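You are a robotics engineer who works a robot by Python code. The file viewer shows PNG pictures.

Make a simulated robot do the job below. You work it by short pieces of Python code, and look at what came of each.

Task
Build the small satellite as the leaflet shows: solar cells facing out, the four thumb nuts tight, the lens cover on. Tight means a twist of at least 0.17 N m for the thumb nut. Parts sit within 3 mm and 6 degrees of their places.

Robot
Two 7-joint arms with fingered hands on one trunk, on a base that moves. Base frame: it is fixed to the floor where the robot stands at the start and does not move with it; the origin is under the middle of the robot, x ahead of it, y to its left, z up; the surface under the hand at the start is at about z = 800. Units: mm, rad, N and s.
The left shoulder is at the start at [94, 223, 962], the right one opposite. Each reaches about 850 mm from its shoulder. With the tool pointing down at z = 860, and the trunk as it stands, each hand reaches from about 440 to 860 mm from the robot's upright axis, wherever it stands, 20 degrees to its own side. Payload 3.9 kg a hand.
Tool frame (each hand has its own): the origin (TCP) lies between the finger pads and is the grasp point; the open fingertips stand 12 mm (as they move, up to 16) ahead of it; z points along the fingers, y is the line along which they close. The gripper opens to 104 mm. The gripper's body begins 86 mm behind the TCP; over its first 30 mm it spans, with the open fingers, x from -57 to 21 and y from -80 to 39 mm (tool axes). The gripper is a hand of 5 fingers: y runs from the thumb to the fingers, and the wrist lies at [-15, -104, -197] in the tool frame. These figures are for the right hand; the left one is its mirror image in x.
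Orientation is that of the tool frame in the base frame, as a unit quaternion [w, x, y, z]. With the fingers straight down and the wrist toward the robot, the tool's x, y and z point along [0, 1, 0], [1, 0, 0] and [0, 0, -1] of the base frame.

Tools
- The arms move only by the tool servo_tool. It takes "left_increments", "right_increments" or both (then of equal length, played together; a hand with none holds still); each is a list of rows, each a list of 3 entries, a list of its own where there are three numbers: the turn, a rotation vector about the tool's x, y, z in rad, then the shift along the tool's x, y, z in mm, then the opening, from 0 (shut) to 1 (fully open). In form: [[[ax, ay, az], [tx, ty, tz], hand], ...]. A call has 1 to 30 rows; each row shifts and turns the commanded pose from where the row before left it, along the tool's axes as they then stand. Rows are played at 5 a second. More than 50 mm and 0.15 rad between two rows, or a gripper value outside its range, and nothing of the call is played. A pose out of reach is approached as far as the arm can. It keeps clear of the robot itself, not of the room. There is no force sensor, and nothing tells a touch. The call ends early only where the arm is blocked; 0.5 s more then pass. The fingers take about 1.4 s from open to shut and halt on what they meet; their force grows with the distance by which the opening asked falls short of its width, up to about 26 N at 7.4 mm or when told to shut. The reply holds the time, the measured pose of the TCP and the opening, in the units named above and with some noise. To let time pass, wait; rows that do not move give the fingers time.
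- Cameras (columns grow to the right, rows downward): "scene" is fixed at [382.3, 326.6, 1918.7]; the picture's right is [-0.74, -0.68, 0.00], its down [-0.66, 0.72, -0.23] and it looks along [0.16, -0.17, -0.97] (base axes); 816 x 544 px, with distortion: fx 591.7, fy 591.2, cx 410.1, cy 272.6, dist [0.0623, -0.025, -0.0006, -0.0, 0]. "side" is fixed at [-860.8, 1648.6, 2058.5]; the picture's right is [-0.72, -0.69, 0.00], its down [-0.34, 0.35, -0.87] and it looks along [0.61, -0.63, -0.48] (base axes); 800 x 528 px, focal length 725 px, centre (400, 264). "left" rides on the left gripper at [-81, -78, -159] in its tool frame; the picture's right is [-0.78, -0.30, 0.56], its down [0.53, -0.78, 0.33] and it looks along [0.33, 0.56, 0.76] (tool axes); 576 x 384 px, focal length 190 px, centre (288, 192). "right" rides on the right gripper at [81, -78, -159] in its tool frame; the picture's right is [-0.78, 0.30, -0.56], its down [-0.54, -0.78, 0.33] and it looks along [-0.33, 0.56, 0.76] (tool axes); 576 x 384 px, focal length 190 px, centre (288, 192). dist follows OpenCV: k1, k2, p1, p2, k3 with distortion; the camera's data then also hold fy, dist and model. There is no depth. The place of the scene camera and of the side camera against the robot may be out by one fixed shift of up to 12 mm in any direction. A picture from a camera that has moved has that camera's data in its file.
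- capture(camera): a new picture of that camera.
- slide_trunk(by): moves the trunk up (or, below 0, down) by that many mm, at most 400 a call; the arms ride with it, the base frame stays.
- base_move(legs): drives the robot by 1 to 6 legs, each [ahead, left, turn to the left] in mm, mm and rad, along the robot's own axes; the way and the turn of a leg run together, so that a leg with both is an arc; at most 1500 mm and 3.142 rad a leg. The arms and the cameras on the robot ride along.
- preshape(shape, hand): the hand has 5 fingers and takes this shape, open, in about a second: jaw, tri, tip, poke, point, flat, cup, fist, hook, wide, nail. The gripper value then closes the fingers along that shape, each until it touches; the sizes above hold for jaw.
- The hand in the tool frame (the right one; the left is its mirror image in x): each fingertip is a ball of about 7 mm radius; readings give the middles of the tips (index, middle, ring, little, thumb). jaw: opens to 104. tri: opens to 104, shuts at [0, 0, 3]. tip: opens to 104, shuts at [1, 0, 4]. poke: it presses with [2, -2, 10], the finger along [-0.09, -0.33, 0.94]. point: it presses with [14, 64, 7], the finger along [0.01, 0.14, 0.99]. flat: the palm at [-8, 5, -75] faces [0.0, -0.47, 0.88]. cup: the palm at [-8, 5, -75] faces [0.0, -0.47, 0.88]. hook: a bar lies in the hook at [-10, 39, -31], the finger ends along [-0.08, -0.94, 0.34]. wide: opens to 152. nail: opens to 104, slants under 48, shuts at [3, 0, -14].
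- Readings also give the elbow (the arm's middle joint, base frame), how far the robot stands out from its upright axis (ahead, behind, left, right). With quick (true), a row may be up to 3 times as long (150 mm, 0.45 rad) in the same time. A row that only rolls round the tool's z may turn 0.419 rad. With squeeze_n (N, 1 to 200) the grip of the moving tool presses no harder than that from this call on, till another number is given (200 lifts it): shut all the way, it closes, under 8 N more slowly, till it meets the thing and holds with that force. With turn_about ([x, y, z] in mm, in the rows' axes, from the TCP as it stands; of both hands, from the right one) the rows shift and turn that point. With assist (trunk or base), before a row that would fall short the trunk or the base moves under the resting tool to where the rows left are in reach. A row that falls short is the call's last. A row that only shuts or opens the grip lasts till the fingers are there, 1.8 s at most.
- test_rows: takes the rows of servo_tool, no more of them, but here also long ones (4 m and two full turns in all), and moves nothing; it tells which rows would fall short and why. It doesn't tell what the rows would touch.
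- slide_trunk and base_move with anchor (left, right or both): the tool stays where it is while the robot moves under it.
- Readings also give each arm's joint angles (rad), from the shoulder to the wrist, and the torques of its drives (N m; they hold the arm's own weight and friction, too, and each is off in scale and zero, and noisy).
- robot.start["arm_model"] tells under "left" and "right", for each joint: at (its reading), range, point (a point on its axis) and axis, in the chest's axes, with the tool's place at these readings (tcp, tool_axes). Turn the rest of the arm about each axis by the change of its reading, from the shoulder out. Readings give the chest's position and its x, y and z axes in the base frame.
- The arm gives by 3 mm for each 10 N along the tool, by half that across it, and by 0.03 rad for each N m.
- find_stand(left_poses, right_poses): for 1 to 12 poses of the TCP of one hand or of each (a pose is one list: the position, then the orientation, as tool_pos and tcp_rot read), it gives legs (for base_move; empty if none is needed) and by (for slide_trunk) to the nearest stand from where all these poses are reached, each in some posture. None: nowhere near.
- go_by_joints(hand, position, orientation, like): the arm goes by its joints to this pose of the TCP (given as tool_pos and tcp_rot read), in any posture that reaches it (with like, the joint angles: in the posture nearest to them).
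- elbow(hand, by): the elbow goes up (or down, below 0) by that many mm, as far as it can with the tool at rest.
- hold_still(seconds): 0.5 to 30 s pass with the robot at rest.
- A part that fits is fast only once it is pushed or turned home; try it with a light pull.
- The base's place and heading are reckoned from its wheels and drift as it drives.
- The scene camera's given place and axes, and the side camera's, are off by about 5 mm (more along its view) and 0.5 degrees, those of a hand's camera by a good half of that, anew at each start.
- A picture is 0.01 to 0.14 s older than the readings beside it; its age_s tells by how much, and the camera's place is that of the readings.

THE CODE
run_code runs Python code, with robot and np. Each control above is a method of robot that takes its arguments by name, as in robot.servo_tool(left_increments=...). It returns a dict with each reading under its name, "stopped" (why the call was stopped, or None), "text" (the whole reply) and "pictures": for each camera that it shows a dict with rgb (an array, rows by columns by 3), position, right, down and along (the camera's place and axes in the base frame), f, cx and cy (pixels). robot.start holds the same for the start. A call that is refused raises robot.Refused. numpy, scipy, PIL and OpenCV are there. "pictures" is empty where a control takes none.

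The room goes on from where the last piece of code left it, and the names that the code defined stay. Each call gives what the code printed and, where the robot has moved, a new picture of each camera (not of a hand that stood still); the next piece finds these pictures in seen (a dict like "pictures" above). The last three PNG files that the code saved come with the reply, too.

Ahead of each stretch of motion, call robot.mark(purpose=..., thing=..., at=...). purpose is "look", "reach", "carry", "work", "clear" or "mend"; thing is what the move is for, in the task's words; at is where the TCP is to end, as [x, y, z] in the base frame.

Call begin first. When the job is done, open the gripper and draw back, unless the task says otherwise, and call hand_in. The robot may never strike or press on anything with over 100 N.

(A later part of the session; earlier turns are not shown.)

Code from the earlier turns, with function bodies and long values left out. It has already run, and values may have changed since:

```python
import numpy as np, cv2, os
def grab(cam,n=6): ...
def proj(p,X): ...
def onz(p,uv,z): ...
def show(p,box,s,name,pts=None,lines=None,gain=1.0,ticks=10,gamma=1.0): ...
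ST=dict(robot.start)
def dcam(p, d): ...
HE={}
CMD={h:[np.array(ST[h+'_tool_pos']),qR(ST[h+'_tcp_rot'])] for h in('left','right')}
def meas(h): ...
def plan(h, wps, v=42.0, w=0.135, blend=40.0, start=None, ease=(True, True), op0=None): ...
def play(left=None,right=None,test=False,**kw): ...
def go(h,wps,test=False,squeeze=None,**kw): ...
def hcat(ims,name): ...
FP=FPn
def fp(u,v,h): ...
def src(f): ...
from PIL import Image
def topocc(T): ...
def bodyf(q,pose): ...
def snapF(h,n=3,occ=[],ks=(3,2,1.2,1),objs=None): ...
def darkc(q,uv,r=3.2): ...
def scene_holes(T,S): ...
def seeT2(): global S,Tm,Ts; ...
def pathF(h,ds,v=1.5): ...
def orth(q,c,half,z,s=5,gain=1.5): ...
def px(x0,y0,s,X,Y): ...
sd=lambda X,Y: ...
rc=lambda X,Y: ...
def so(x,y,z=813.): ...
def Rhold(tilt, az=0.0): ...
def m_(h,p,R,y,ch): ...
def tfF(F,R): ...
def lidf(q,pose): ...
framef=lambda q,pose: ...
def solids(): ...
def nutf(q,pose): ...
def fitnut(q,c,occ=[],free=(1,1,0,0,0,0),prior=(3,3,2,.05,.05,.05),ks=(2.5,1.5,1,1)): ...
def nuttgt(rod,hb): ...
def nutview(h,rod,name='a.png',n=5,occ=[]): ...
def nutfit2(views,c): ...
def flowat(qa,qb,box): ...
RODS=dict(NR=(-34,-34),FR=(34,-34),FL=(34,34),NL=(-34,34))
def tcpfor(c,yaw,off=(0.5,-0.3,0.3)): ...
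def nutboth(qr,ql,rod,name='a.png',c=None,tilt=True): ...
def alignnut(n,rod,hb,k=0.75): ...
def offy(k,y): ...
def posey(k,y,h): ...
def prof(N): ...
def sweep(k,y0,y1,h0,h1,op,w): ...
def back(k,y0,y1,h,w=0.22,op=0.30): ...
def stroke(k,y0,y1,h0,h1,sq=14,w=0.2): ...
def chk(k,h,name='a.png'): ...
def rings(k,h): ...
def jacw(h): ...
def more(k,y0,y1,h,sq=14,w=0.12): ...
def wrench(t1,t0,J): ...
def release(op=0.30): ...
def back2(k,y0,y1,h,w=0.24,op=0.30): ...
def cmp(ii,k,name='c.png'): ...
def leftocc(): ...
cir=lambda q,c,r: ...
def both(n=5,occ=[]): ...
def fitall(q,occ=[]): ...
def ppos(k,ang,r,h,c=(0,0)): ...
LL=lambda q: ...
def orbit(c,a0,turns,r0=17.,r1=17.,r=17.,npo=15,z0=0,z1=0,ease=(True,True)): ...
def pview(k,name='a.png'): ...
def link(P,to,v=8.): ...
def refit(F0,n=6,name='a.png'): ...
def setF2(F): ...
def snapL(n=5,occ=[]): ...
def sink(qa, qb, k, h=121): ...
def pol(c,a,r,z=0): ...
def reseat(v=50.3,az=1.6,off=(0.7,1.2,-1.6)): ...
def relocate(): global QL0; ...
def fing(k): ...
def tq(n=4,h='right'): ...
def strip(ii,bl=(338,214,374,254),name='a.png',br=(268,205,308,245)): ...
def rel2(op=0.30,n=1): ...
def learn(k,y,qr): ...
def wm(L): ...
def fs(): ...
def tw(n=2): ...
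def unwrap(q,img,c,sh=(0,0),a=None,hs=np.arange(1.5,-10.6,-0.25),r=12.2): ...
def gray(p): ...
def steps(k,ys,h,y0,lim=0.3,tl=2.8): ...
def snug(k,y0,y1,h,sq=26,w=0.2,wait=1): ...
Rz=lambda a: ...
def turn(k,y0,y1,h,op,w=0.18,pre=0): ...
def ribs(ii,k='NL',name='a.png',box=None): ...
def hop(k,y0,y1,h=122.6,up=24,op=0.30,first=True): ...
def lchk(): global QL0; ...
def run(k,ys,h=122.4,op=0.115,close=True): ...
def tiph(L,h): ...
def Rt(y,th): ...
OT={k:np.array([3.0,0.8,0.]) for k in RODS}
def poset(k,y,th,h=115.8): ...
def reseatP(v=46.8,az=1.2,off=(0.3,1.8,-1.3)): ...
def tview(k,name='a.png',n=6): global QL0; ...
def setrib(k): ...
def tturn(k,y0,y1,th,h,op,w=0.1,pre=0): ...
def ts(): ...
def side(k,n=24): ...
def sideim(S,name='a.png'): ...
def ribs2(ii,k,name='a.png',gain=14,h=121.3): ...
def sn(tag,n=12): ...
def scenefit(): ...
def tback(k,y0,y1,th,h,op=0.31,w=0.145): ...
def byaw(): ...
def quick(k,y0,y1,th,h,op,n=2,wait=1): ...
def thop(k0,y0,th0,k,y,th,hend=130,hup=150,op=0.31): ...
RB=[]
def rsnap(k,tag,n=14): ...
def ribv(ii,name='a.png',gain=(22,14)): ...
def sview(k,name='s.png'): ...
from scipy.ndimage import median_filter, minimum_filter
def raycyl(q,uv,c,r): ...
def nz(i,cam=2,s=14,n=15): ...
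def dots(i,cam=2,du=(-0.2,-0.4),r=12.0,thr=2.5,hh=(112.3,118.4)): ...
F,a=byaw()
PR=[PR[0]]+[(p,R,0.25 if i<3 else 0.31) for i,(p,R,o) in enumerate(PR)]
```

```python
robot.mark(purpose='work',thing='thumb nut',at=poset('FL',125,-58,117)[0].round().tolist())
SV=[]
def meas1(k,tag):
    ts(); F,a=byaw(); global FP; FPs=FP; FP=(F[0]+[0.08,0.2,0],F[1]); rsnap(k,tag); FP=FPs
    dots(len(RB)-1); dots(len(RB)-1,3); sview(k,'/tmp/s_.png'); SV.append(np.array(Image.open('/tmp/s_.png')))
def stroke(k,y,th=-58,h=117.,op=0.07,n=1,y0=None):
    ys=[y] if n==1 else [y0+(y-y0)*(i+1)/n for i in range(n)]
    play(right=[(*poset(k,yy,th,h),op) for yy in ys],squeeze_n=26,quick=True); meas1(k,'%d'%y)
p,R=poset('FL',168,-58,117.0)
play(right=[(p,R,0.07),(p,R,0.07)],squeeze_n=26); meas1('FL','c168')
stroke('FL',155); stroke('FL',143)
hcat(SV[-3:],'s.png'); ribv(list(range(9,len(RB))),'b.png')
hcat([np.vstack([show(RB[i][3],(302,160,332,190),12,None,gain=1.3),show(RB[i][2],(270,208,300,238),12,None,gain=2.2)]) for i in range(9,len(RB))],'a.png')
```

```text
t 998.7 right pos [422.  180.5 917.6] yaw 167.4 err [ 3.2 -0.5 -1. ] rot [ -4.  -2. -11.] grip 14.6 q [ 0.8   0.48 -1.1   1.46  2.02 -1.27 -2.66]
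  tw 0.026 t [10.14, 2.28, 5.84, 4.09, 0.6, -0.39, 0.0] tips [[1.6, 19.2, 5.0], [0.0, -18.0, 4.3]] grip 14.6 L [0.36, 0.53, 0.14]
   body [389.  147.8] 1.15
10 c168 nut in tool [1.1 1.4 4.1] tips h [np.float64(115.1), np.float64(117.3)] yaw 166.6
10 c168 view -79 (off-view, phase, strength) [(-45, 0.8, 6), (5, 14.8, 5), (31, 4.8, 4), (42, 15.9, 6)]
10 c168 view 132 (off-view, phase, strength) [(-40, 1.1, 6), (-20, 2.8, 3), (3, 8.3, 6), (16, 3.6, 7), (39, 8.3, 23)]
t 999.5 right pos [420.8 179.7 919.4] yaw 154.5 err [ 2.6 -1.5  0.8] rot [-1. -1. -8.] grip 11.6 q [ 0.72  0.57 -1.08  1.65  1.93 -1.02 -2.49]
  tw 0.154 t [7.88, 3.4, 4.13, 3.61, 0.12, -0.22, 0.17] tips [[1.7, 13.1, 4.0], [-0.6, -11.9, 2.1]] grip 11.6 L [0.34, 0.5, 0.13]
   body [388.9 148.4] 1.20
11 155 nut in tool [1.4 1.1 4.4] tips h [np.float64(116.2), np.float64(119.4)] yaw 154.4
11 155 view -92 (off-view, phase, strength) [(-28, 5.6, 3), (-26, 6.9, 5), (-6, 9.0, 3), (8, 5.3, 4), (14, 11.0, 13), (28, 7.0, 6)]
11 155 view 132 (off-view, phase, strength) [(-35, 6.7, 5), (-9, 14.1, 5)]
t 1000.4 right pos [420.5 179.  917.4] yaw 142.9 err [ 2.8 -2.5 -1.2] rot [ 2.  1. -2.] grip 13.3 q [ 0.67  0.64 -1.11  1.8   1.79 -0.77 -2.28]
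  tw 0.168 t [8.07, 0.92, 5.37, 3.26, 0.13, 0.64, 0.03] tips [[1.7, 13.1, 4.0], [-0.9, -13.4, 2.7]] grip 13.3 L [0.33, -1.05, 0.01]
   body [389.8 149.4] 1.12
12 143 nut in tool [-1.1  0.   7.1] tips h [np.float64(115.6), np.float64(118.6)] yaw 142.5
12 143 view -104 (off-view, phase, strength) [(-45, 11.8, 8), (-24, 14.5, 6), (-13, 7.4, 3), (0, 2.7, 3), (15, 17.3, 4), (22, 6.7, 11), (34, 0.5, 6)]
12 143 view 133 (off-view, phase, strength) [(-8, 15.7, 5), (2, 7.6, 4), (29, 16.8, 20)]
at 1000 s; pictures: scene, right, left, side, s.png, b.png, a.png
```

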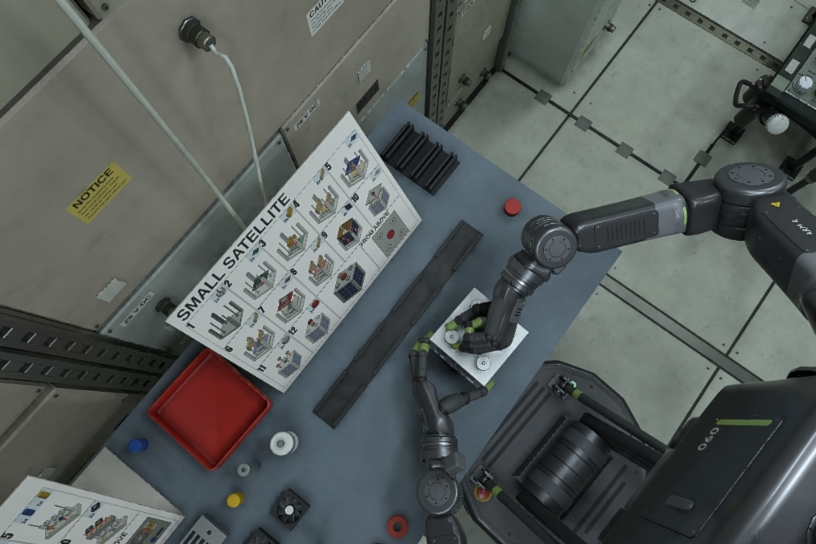

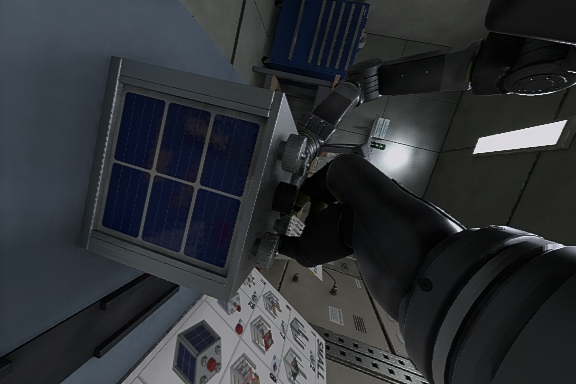

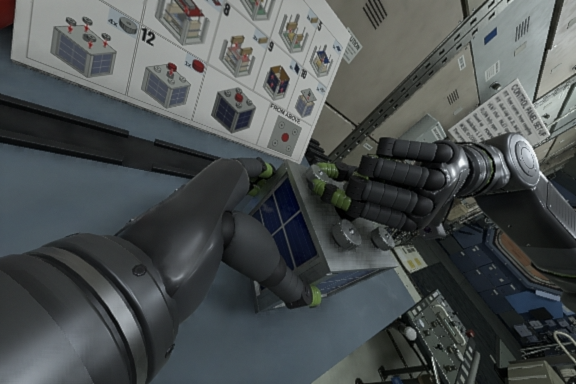

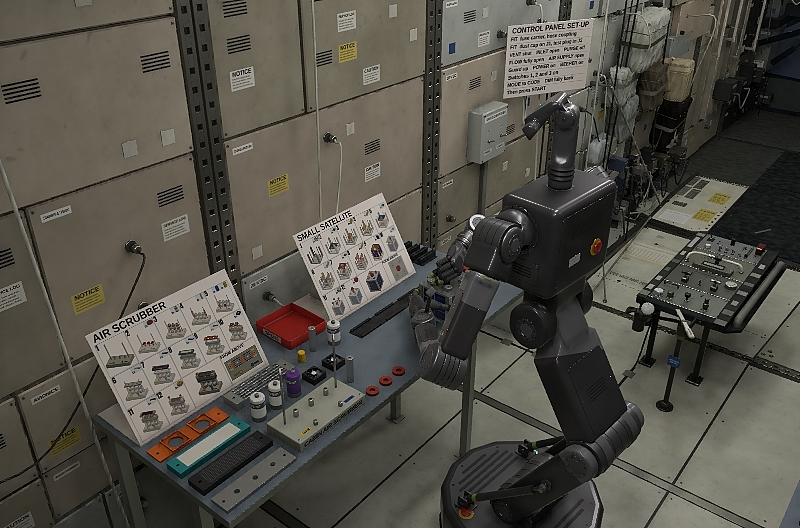

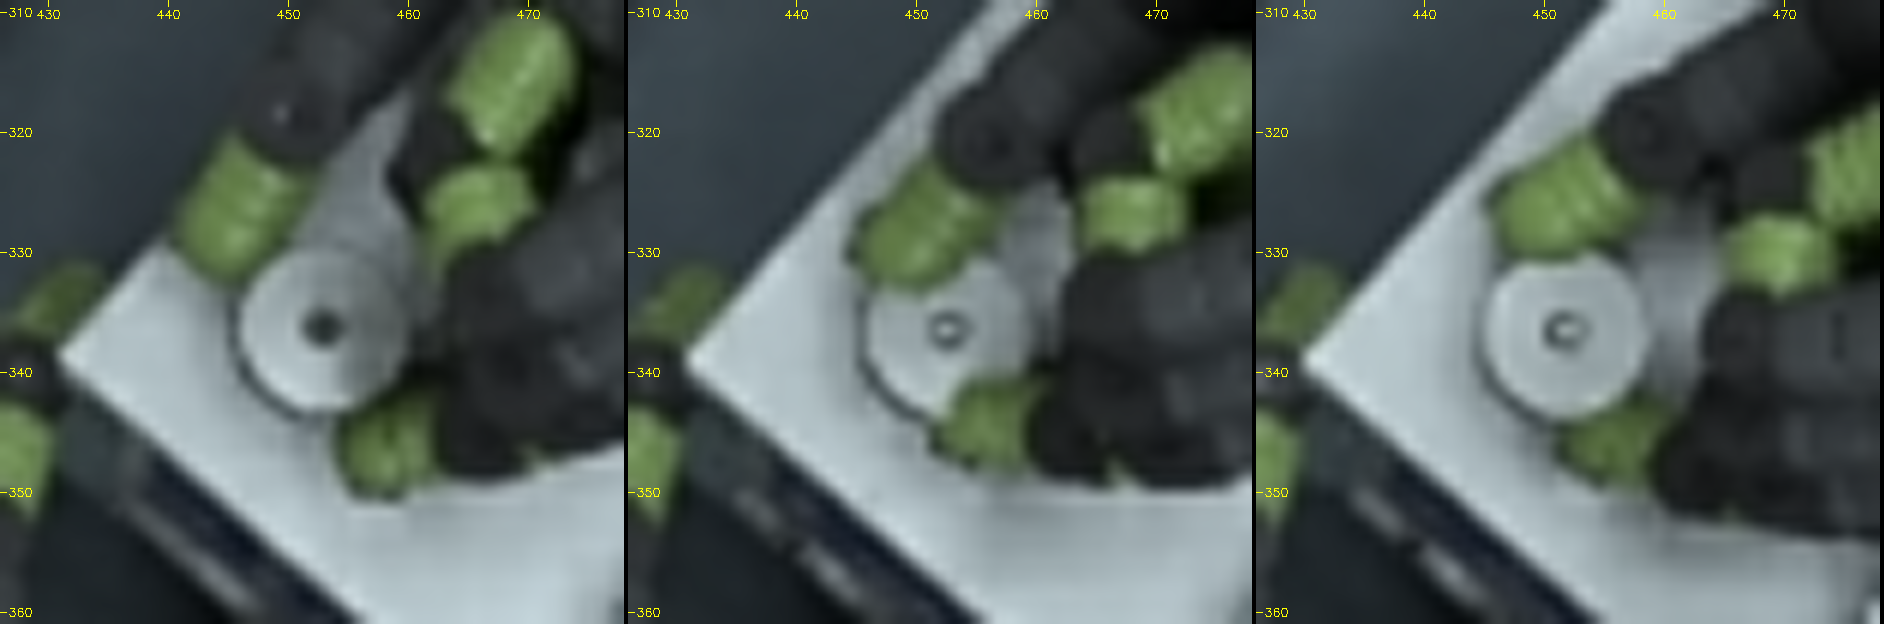

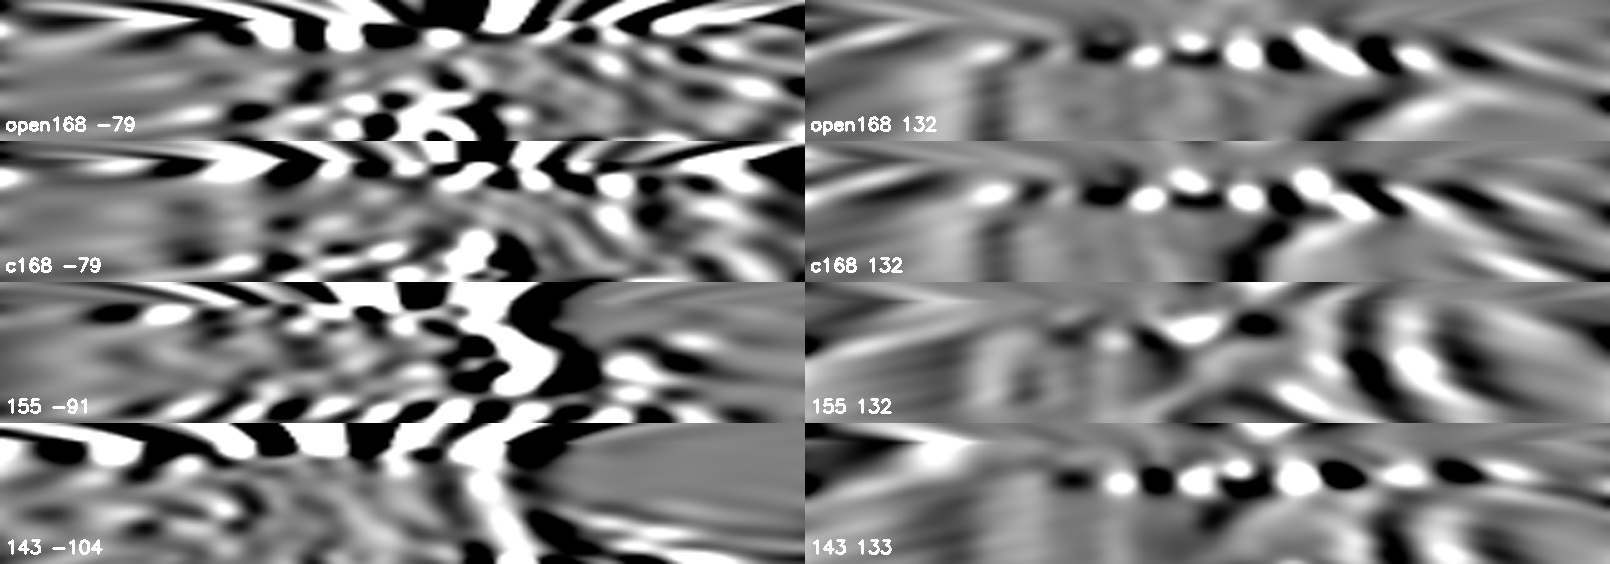

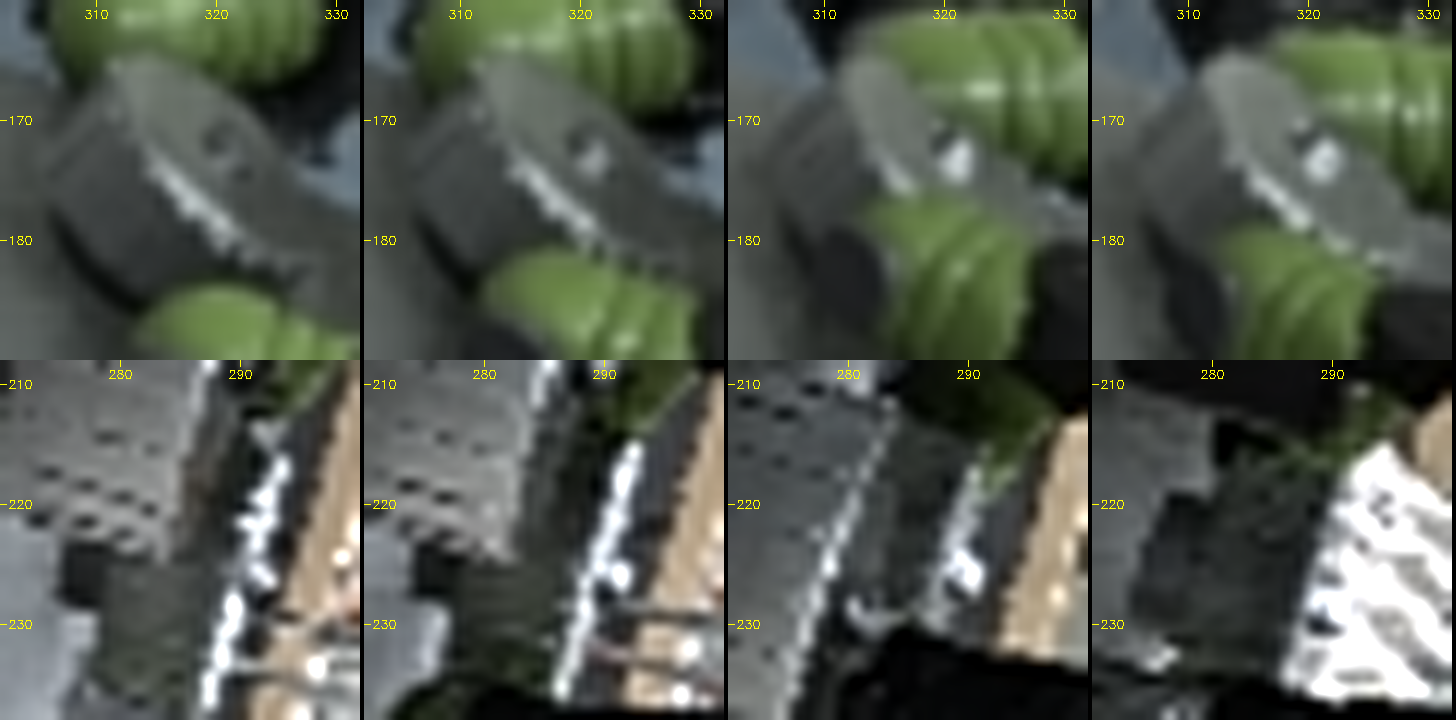

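```python
P=tback('FL',143,168,-58,116.6,op=0.29)
play(right=P,squeeze_n=26); F,a=byaw(); setF2((F[0]+[0.08,0.2,0],F[1])); SV=[]; meas1('FL','o168')
```

```text
t 1003.6 right pos [420.6 179.9 918.8] yaw 167.5 err [ 1.8 -1.1  0.6] rot [-1. -1. -8.] grip 32.4 q [ 0.8   0.48 -1.09  1.46  2.02 -1.27 -2.67]
   body [389.7 148.7] -3.58
  tw 0.170 t [10.96, 2.21, 6.25, 4.01, 0.61, -0.16, 0.1] tips [[0.4, 22.2, 4.3], [0.2, -22.4, 3.4]] grip 32.4 L [0.17, -1.4, -0.03]
   body [389.5 148.6] -3.71
13 o168 nut in tool [-0.1 -4.6  3.1] tips h [np.float64(115.6), np.float64(115.5)] yaw 167.3
13 o168 view -80 (off-view, phase, strength) [(-36, 14.0, 7), (-35, 14.9, 5), (-24, 7.7, 5), (20, 16.2, 4), (33, 10.7, 7)]
13 o168 view 132 (off-view, phase, strength) [(35, 9.4, 4)]
at 1004 s; pictures: scene, right, side, s_.png
```

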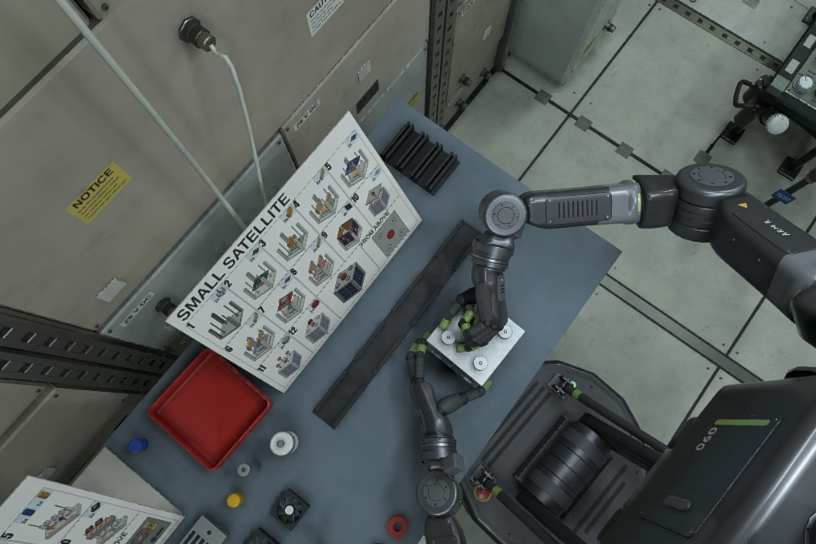

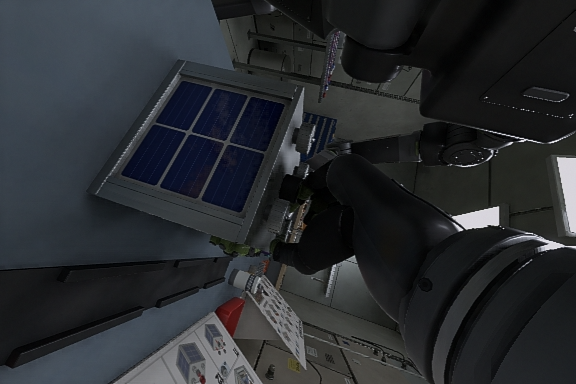

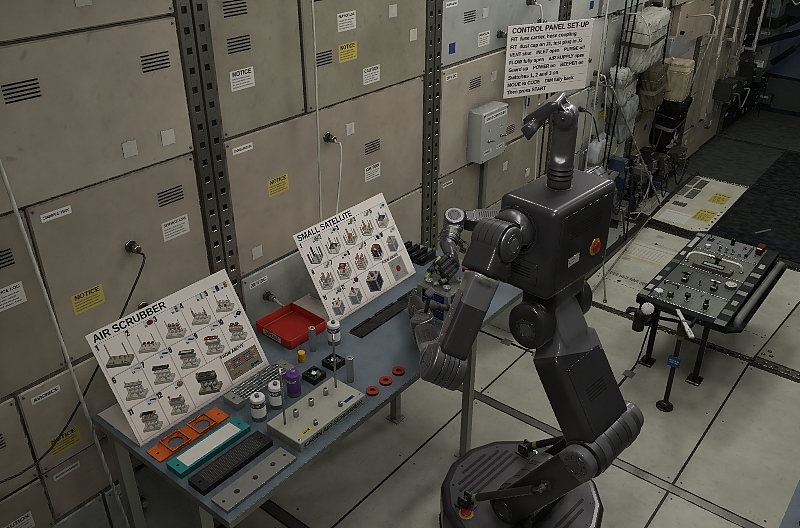

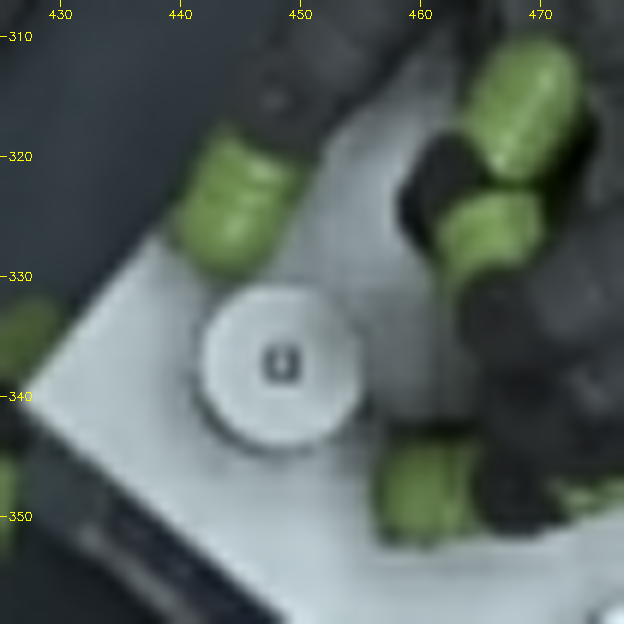

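```python
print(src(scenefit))
qs=dcam(grab('scene',8),HE['S'])
cs=[]
for k in RODS:
    print(k,proj(qs,fp(RODS[k][0]-0.6,RODS[k][1]-0.4,122)[None])[0].round(1))
u=proj(qs,fp(0,0,106)[None])[0]
sq=proj(qs,np.array([fp(a,b,106.1) for a,b in((-60,-60),(60,-60),(60,60),(-60,60),(-60,-60))]))
Image.fromarray(show(qs,np.r_[u-65,u+65].astype(int),8,None,gain=1.1,lines=[sq])).save('s.png')
print(ST['left_joint torques'],meas('left')[0]-CMD['left'][0])
```

```text
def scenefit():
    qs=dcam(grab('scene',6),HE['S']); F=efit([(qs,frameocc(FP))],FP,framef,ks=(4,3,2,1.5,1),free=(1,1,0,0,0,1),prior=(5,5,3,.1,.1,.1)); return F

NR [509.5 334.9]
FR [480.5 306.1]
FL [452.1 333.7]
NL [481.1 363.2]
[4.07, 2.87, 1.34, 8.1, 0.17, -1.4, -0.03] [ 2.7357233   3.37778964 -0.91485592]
at 1004 s; pictures: s.png
```

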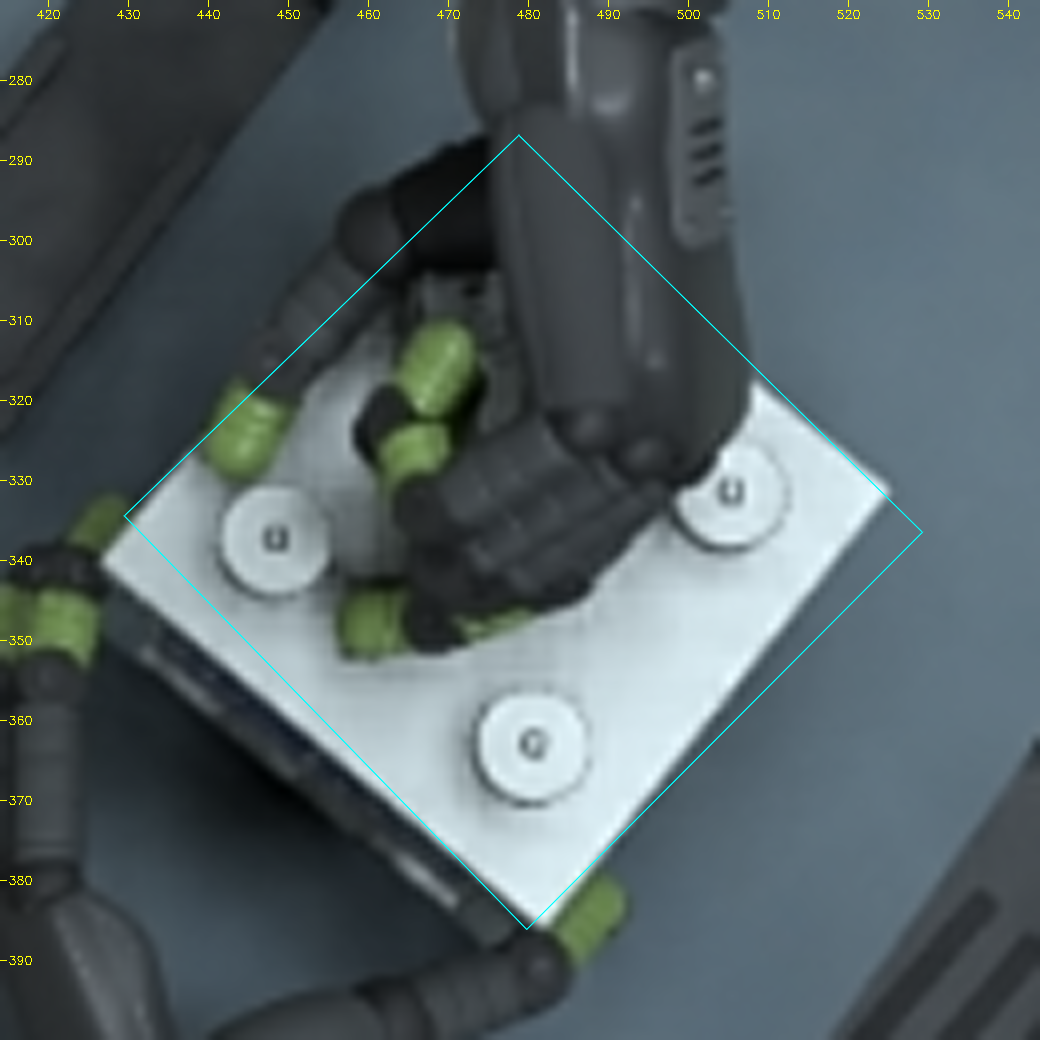

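```python
def rodfit(px):
    qs=dcam(grab('scene',8),HE['S']); A=np.array([(RODS[k][0]-0.6,RODS[k][1]-0.4) for k in px]); B=np.array([np.array(onz(qs,np.array([px[k]],float),799.8+122.5)).reshape(-1)[:2] for k in px])
    a,b=A-A.mean(0),B-B.mean(0); t=np.arctan2((a[:,0]*b[:,1]-a[:,1]*b[:,0]).sum(),(a*b).sum()); R=Rz(np.degrees(t)); c=B.mean(0)-R[:2,:2]@A.mean(0)
    print('rods ->',c.round(1),'%.2f'%np.degrees(t),(B-(A@R[:2,:2].T+c)).round(1).tolist()); return (np.r_[c,FP[0][2]],R)
F=rodfit({'FL':(448.3,337.3),'NL':(480.5,363.0),'NR':(505.3,331.3)}); setF2(F)
F,a=byaw(); setF2((F[0]+[0.08,0.2,0],F[1])); lchk(); qr,ql=tview('FL')
```

```text
rods -> [394.7 153.6] 3.52 [[-0.1, 0.1], [0.2, 0.1], [-0.1, -0.2]]
   body [394.2 153.3] 2.48
camfit L edges 116 0.12 holes 0 moved [ 0.68 -2.9  -1.61]
left seen [392.  197.1 866. ] yaw 5.07 minus cmd [ 4.1  2.1 -4.4] [ 2.7 -4.6 14.5]
left tips [[65.6, 47.0, 71.7], [63.8, 49.6, 54.5], [-65.3, 42.0, 66.5]] 119.8
camfit R edges 209 0.29 holes 0 moved [-0.18 -1.85  1.38]
right seen [422.5 179.8 918.5] yaw 166.98 minus cmd [ 3.7 -1.2  0.3] [ -8.6  -4.  -17.9]
camfit L edges 115 0.1 holes 0 moved [-0.05 -0.47 -0.04]
left seen [392.1 196.9 865.8] yaw 5.13 minus cmd [ 4.1  1.9 -4.6] [ 4.2 -4.8 15.4]
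tips rel nut [[-24.5, 0.6, 115.9], [18.3, -11.9, 116.9]] nut in tool [-2.5 -1.5  9.4]
at 1004 s; pictures: a.png
```

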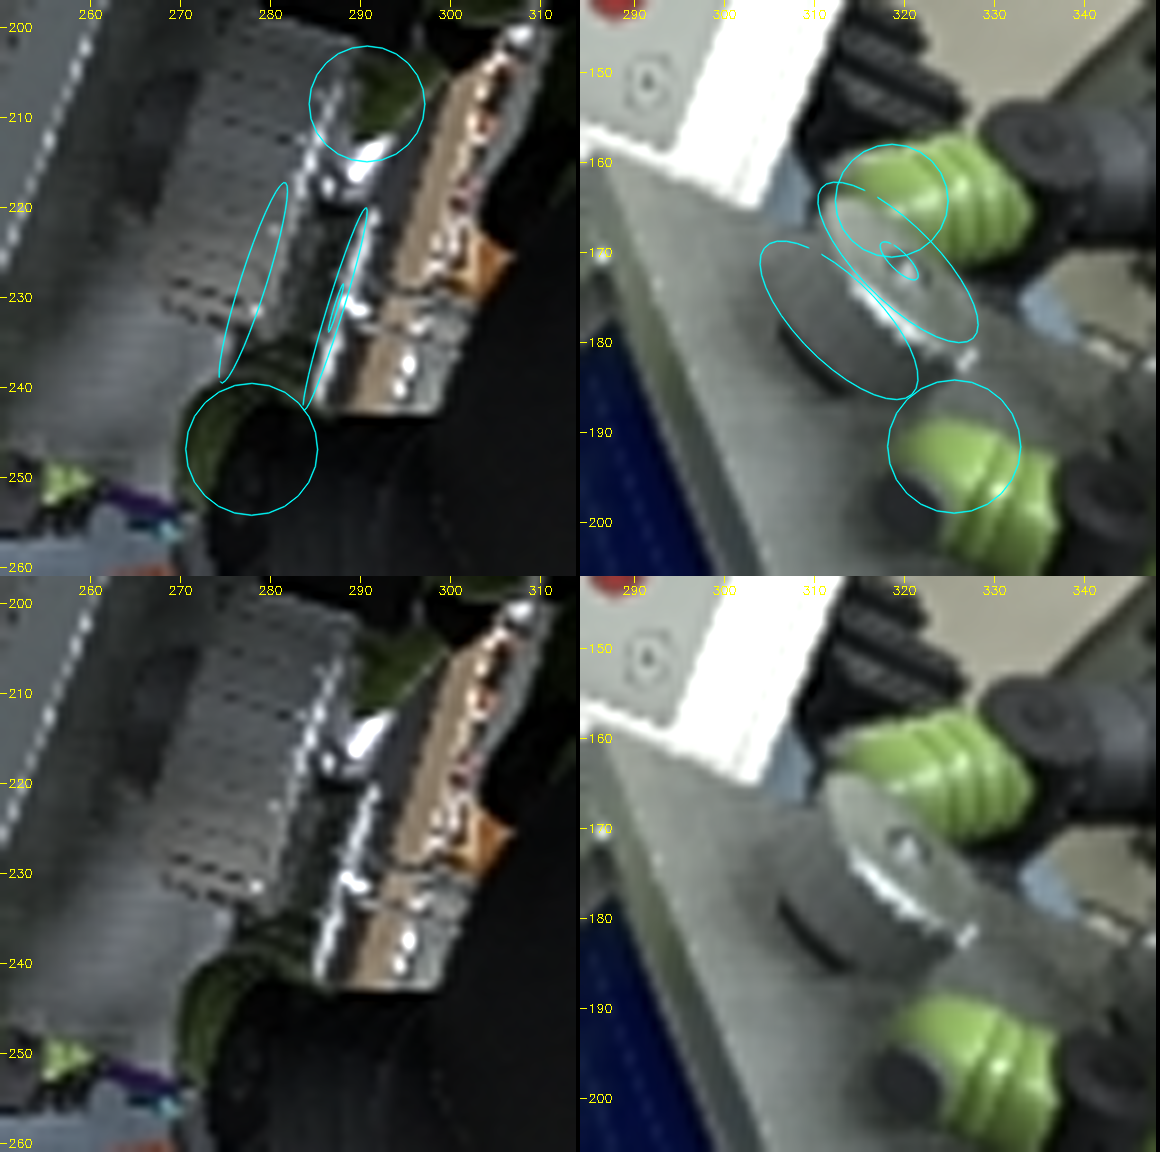

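```python
OT['FL']=np.array([3.1,-1.9,0.2]); PIN=np.array([0,0,2.6])
p,R=poset('FL',168,-58,116.9)
play(right=plan('right',[(p,R,0.29,4)]),squeeze_n=26); SV=[]; meas1('FL','o168')
```

```text
t 1004.7 right pos [424.6 187.6 917.1] yaw 167.5 err [ 1.4 -1.1 -0.8] rot [-1. -1. -8.] grip 31.1 q [ 0.8   0.45 -1.09  1.44  2.01 -1.28 -2.67]
  tw 0.236 t [11.47, 0.86, 7.31, 4.42, 1.0, 0.12, 0.07] tips [[-0.2, 23.7, 4.7], [0.2, -22.4, 3.4]] grip 31.1 L [0.08, -1.4, -0.08]
   body [394. 153.] 2.40
14 o168 nut in tool [0.6 0.4 1.6] tips h [np.float64(115.2), np.float64(115.9)] yaw 167.1
14 o168 view -79 (off-view, phase, strength) [(-43, 2.0, 8), (-35, 10.0, 4), (13, 3.8, 3), (29, 1.4, 15), (45, 17.6, 14), (45, 17.7, 11)]
14 o168 view 134 (off-view, phase, strength) [(-37, 4.8, 4), (-21, 2.2, 4), (6, 10.9, 5), (27, 14.0, 8), (34, 3.6, 4), (43, 12.0, 5)]
at 1005 s; pictures: scene, right, side, s_.png
```

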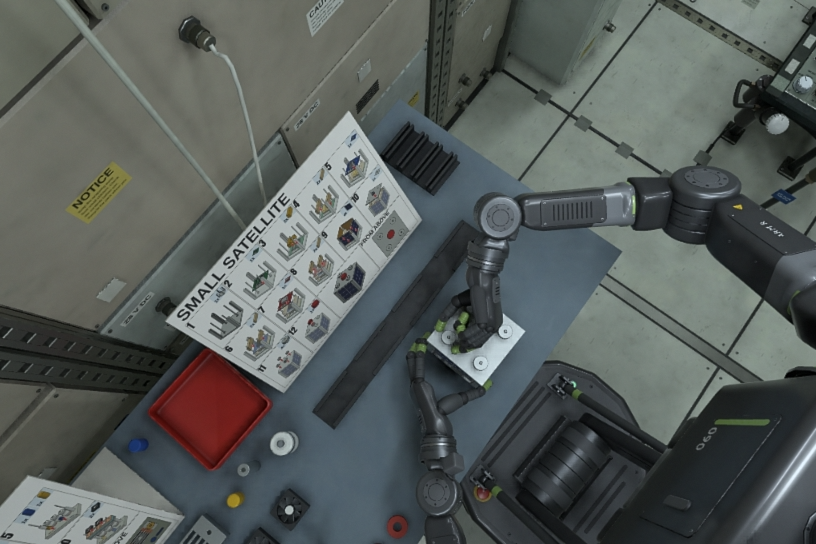

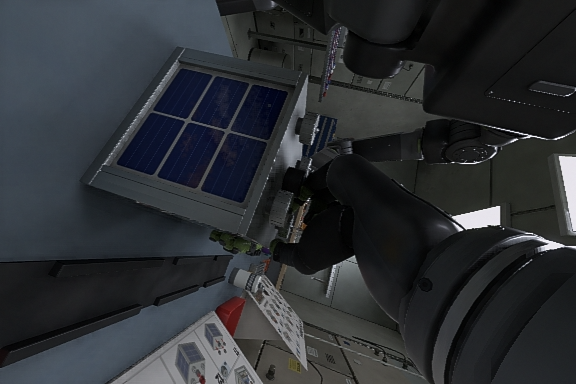

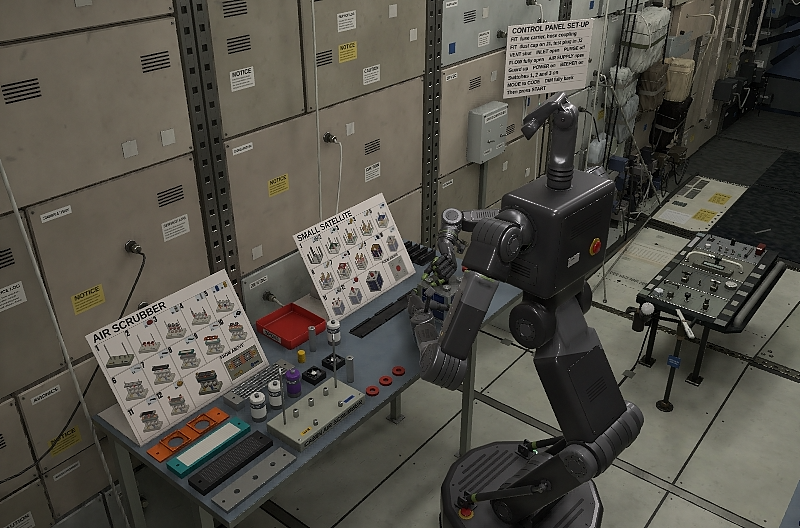

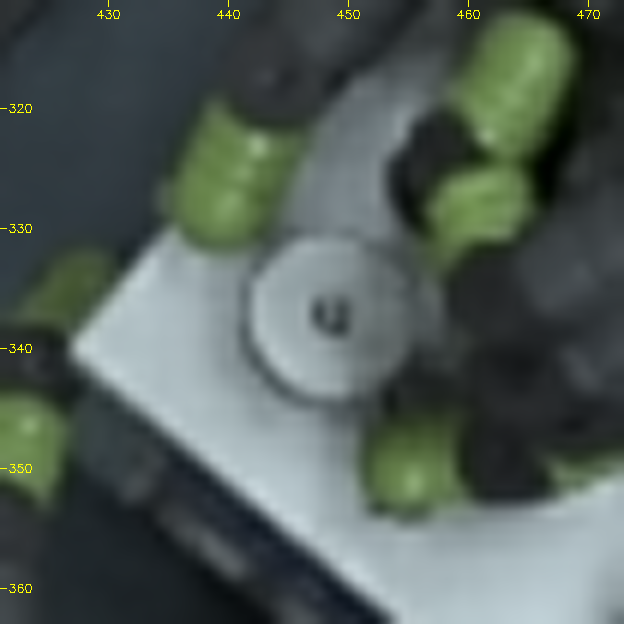

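```python
PIN=np.array([0,0,3.0])
p,R=poset('FL',168,-58,116.9)
play(right=[(p,R,0.07)]*3,squeeze_n=26); meas1('FL','c168')
stroke('FL',155,h=116.6); stroke('FL',143,h=116.6)
hcat(SV[-3:],'s.png'); ribv([12,14,15,16,17],'b.png')
hcat([np.vstack([show(RB[i][3],(302,160,332,190),12,None,gain=1.3),show(RB[i][2],(270,208,300,238),12,None,gain=2.2)]) for i in range(14,len(RB))],'a.png')
```

```text
t 1006.3 right pos [426.6 185.9 917.9] yaw 167.3 err [ 3.5 -2.5 -0.2] rot [ -1.  -2. -12.] grip 14.8 q [ 0.81  0.46 -1.09  1.44  2.01 -1.28 -2.66]
  tw 0.060 t [9.56, -0.62, 5.52, 4.88, 0.69, 0.03, -0.04] tips [[1.5, 20.0, 4.8], [-0.4, -16.8, 4.1]] grip 14.8 L [0.06, -1.15, -0.08]
   body [393.6 152.8] 2.28
15 c168 nut in tool [1.5 1.6 3. ] tips h [np.float64(115.2), np.float64(117.5)] yaw 167.1
15 c168 view -79 (off-view, phase, strength) [(-41, 4.4, 6), (-38, 6.7, 9), (-5, 4.1, 3), (25, 15.6, 7), (34, 7.4, 8), (34, 7.5, 3), (44, 17.0, 5), (44, 17.2, 9)]
15 c168 view 134 (off-view, phase, strength) [(13, 0.2, 3), (30, 17.6, 13), (43, 12.2, 17)]
t 1007.0 right pos [424.  188.4 917.7] yaw 154.7 err [ 1.4 -0.2 -0.1] rot [ 9. -4. -5.] grip 14.2 q [ 0.74  0.55 -1.1   1.62  1.94 -1.01 -2.5 ]
  tw 0.120 t [8.9, 5.6, 5.08, 2.46, -0.21, -0.41, 0.21] tips [[2.9, 9.9, 3.4], [-1.5, -12.1, 2.0]] grip 14.2 L [0.17, -0.1, 0.0]
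   body [391.1 150. ] 1.74
16 155 nut in tool [ 4.1 -0.4 -1.4] tips h [np.float64(114.7), np.float64(119.3)] yaw 154.6
16 155 view -91 (off-view, phase, strength) [(-39, 12.4, 4), (-32, 1.2, 4), (-25, 8.0, 5), (-16, 16.9, 4), (2, 17.3, 8), (9, 6.3, 7), (21, 17.9, 7), (32, 10.8, 9)]
16 155 view 133 (off-view, phase, strength) [(12, 16.8, 5), (37, 5.9, 6)]
t 1007.8 right pos [423.1 187.3 917.6] yaw 142.4 err [ 1.  -1.5 -0.2] rot [ -4.  -8. -10.] grip 9.9 q [ 0.68  0.61 -1.12  1.78  1.76 -0.76 -2.27]
  tw 0.149 t [9.27, 3.07, 7.61, 4.76, 0.61, 0.41, 0.01] tips [[1.1, 9.6, 3.1], [-4.1, -7.0, 0.4]] grip 9.9 L [0.31, 0.48, 0.03]
   body [391.4 146.6] 4.48
17 143 nut in tool [ 2.2 -4.8 -3.5] tips h [np.float64(113.6), np.float64(119.6)] yaw 142.5
17 143 view -104 (off-view, phase, strength) [(-30, 5.5, 4), (-19, 16.4, 6), (-10, 6.9, 4), (13, 12.2, 10)]
17 143 view 131 (off-view, phase, strength) [(-13, 5.5, 8), (-3, 16.0, 5), (1, 1.7, 5), (20, 3.1, 6)]
at 1008 s; pictures: scene, right, left, side, s.png, b.png, a.png
```

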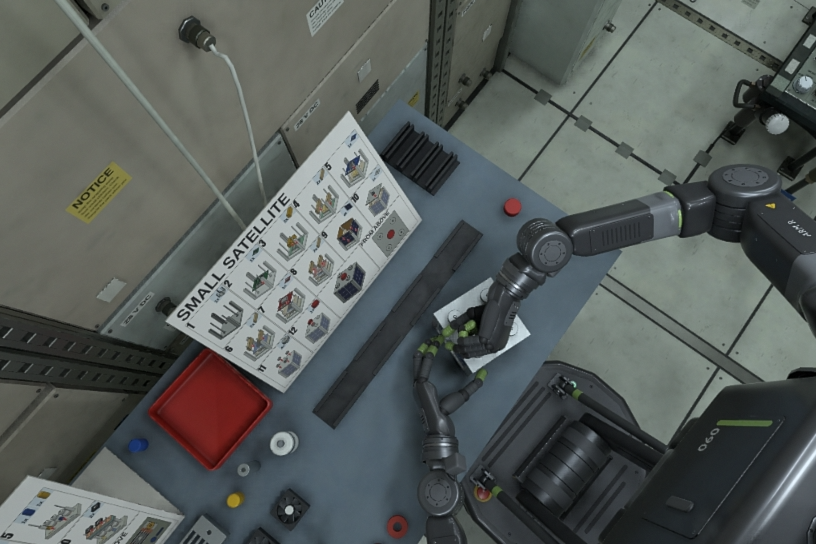

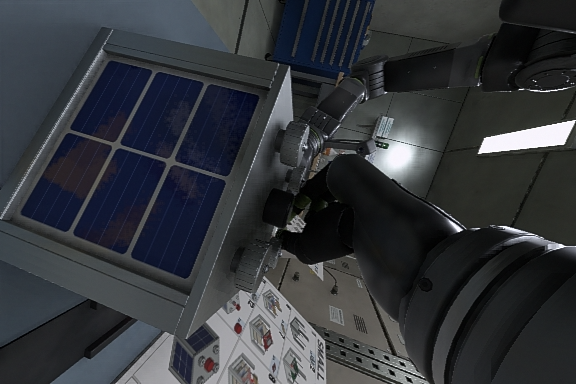

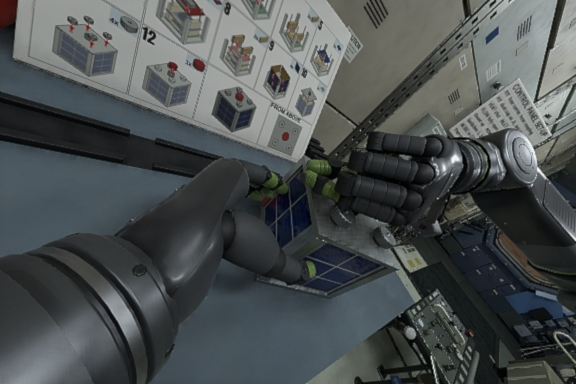

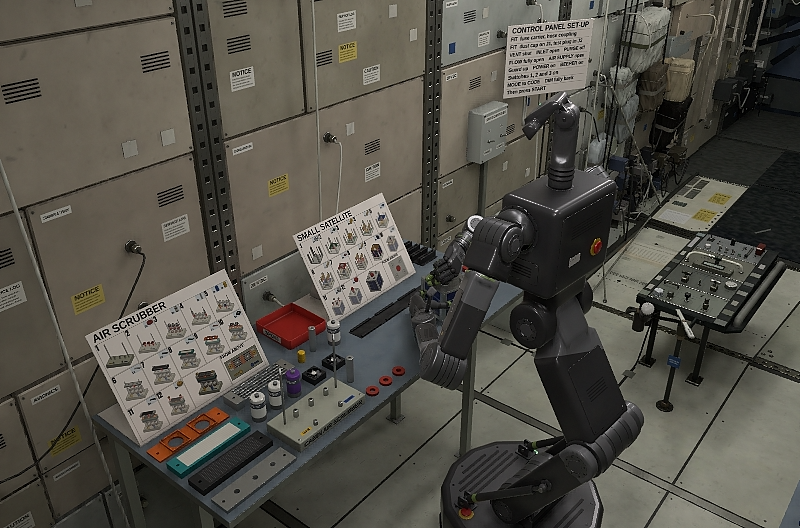

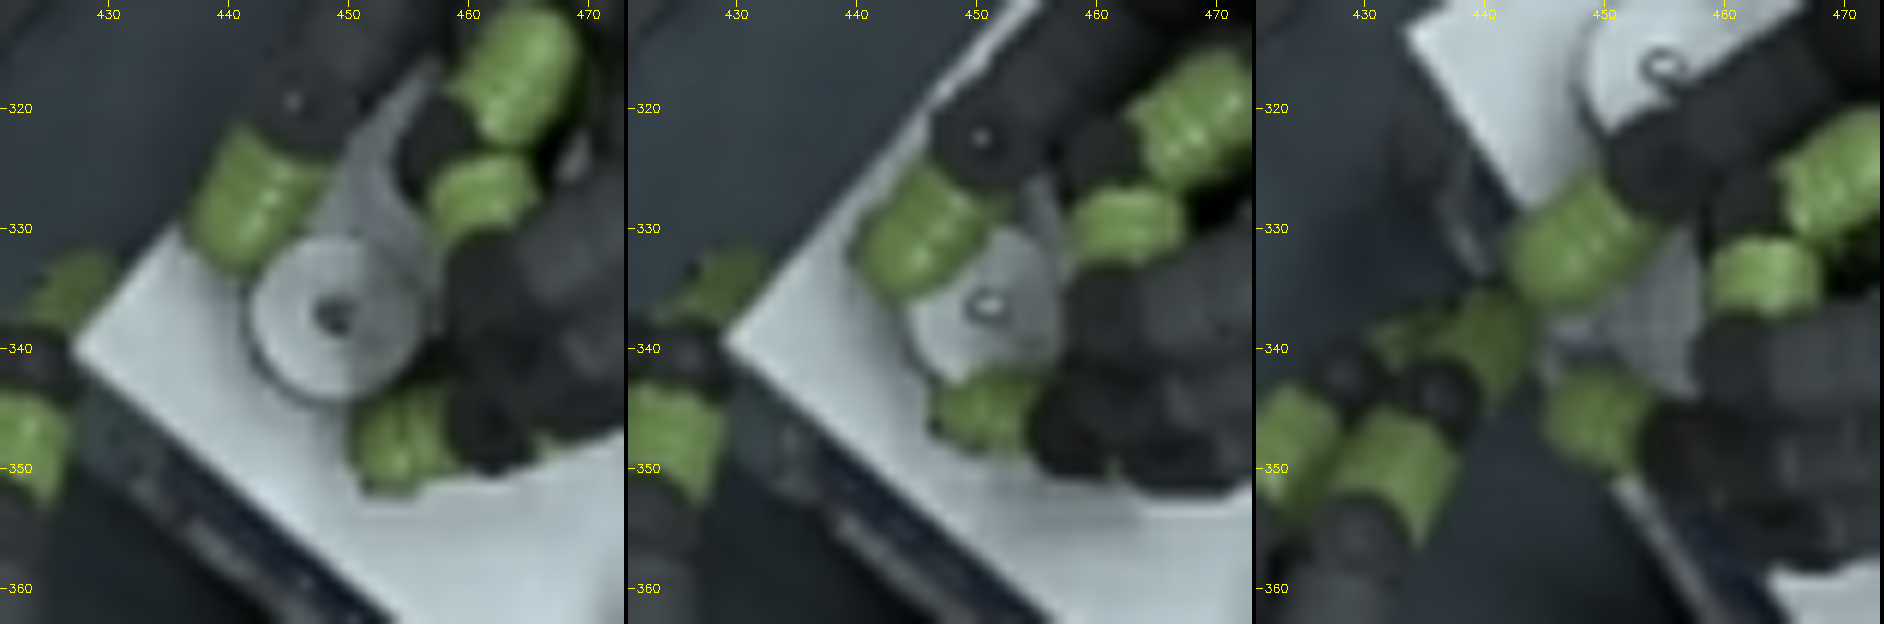

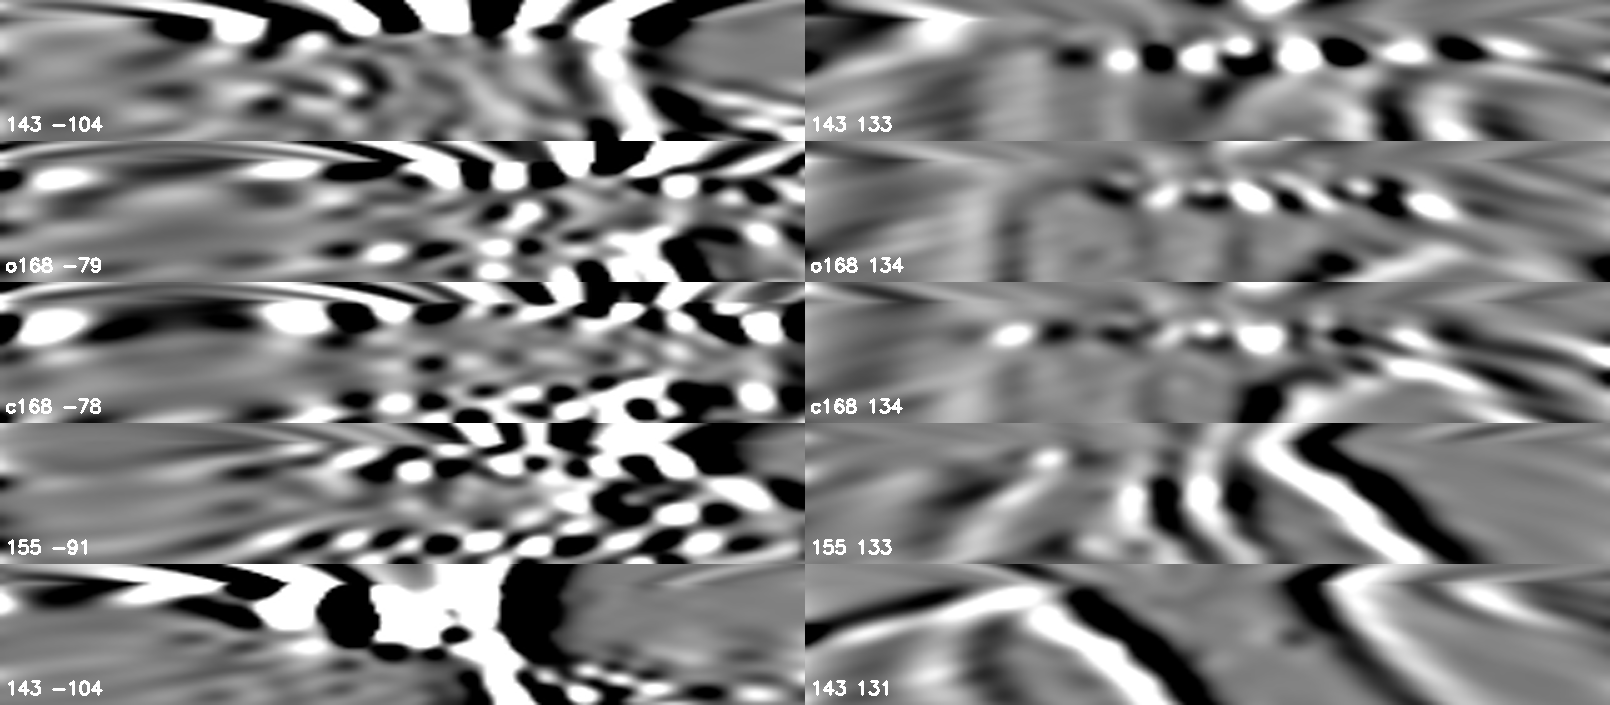

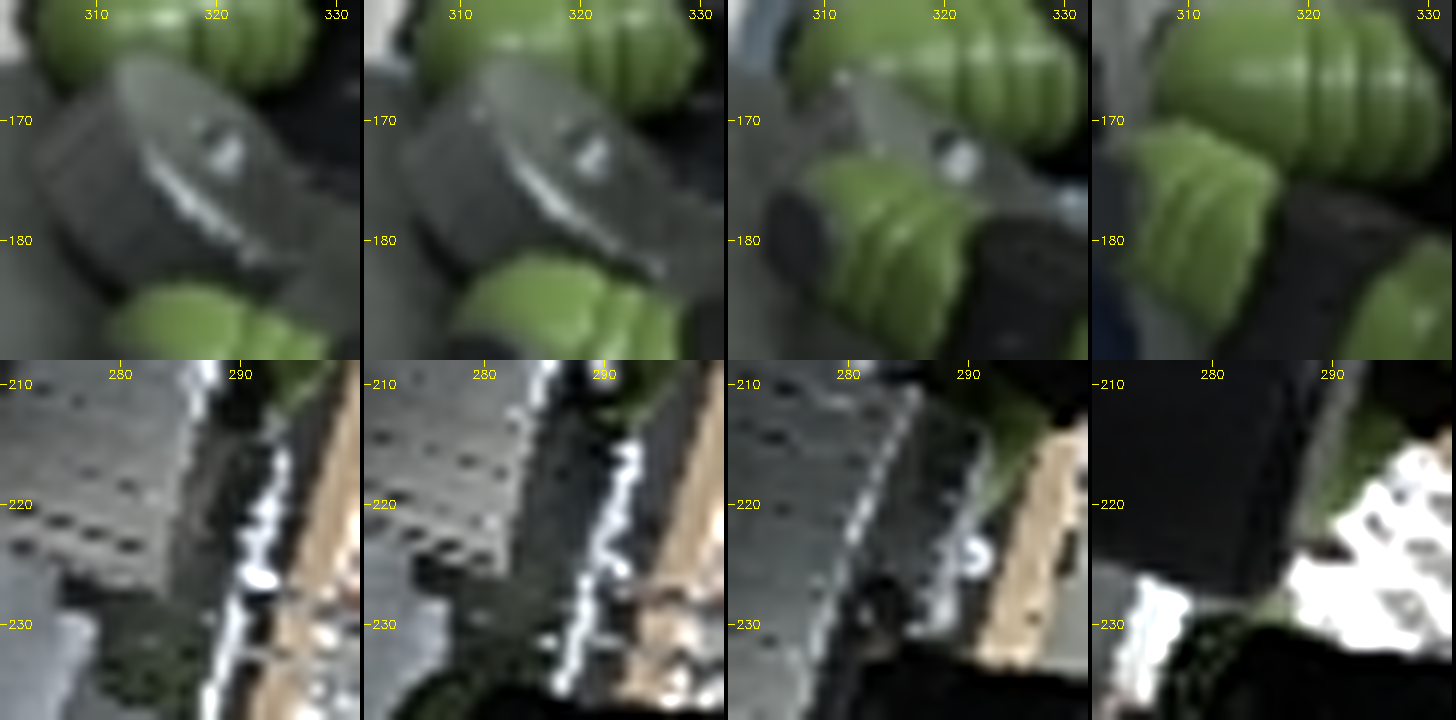

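```python
qs=dcam(grab('scene',8),HE['S']); u=proj(qs,fp(0,0,106)[None])[0]
Image.fromarray(show(qs,np.r_[u-80,u+80].astype(int),7,None,gain=1.2)).save('s.png')
ql=grab('left',8); Image.fromarray(show(ql,(220,120,420,310),6,None,gain=1.5)).save('a.png')
print(ST['left_joint torques'],ST['left_grip_width'],ST['left_fingertips'],ST['right_joint torques'])
```

```text
[6.1, 4.07, 5.12, 6.33, 0.31, 0.48, 0.03] 104.9 [[-5.7, 50.3, 1.4], [11.1, 57.7, -0.3], [27.3, 63.4, -1.9], [43.2, 62.0, -21.1], [0.4, -41.5, 3.2]] [9.27, 3.07, 7.61, 4.76, 0.61, 0.41, 0.01]
at 1008 s; pictures: s.png, a.png
```

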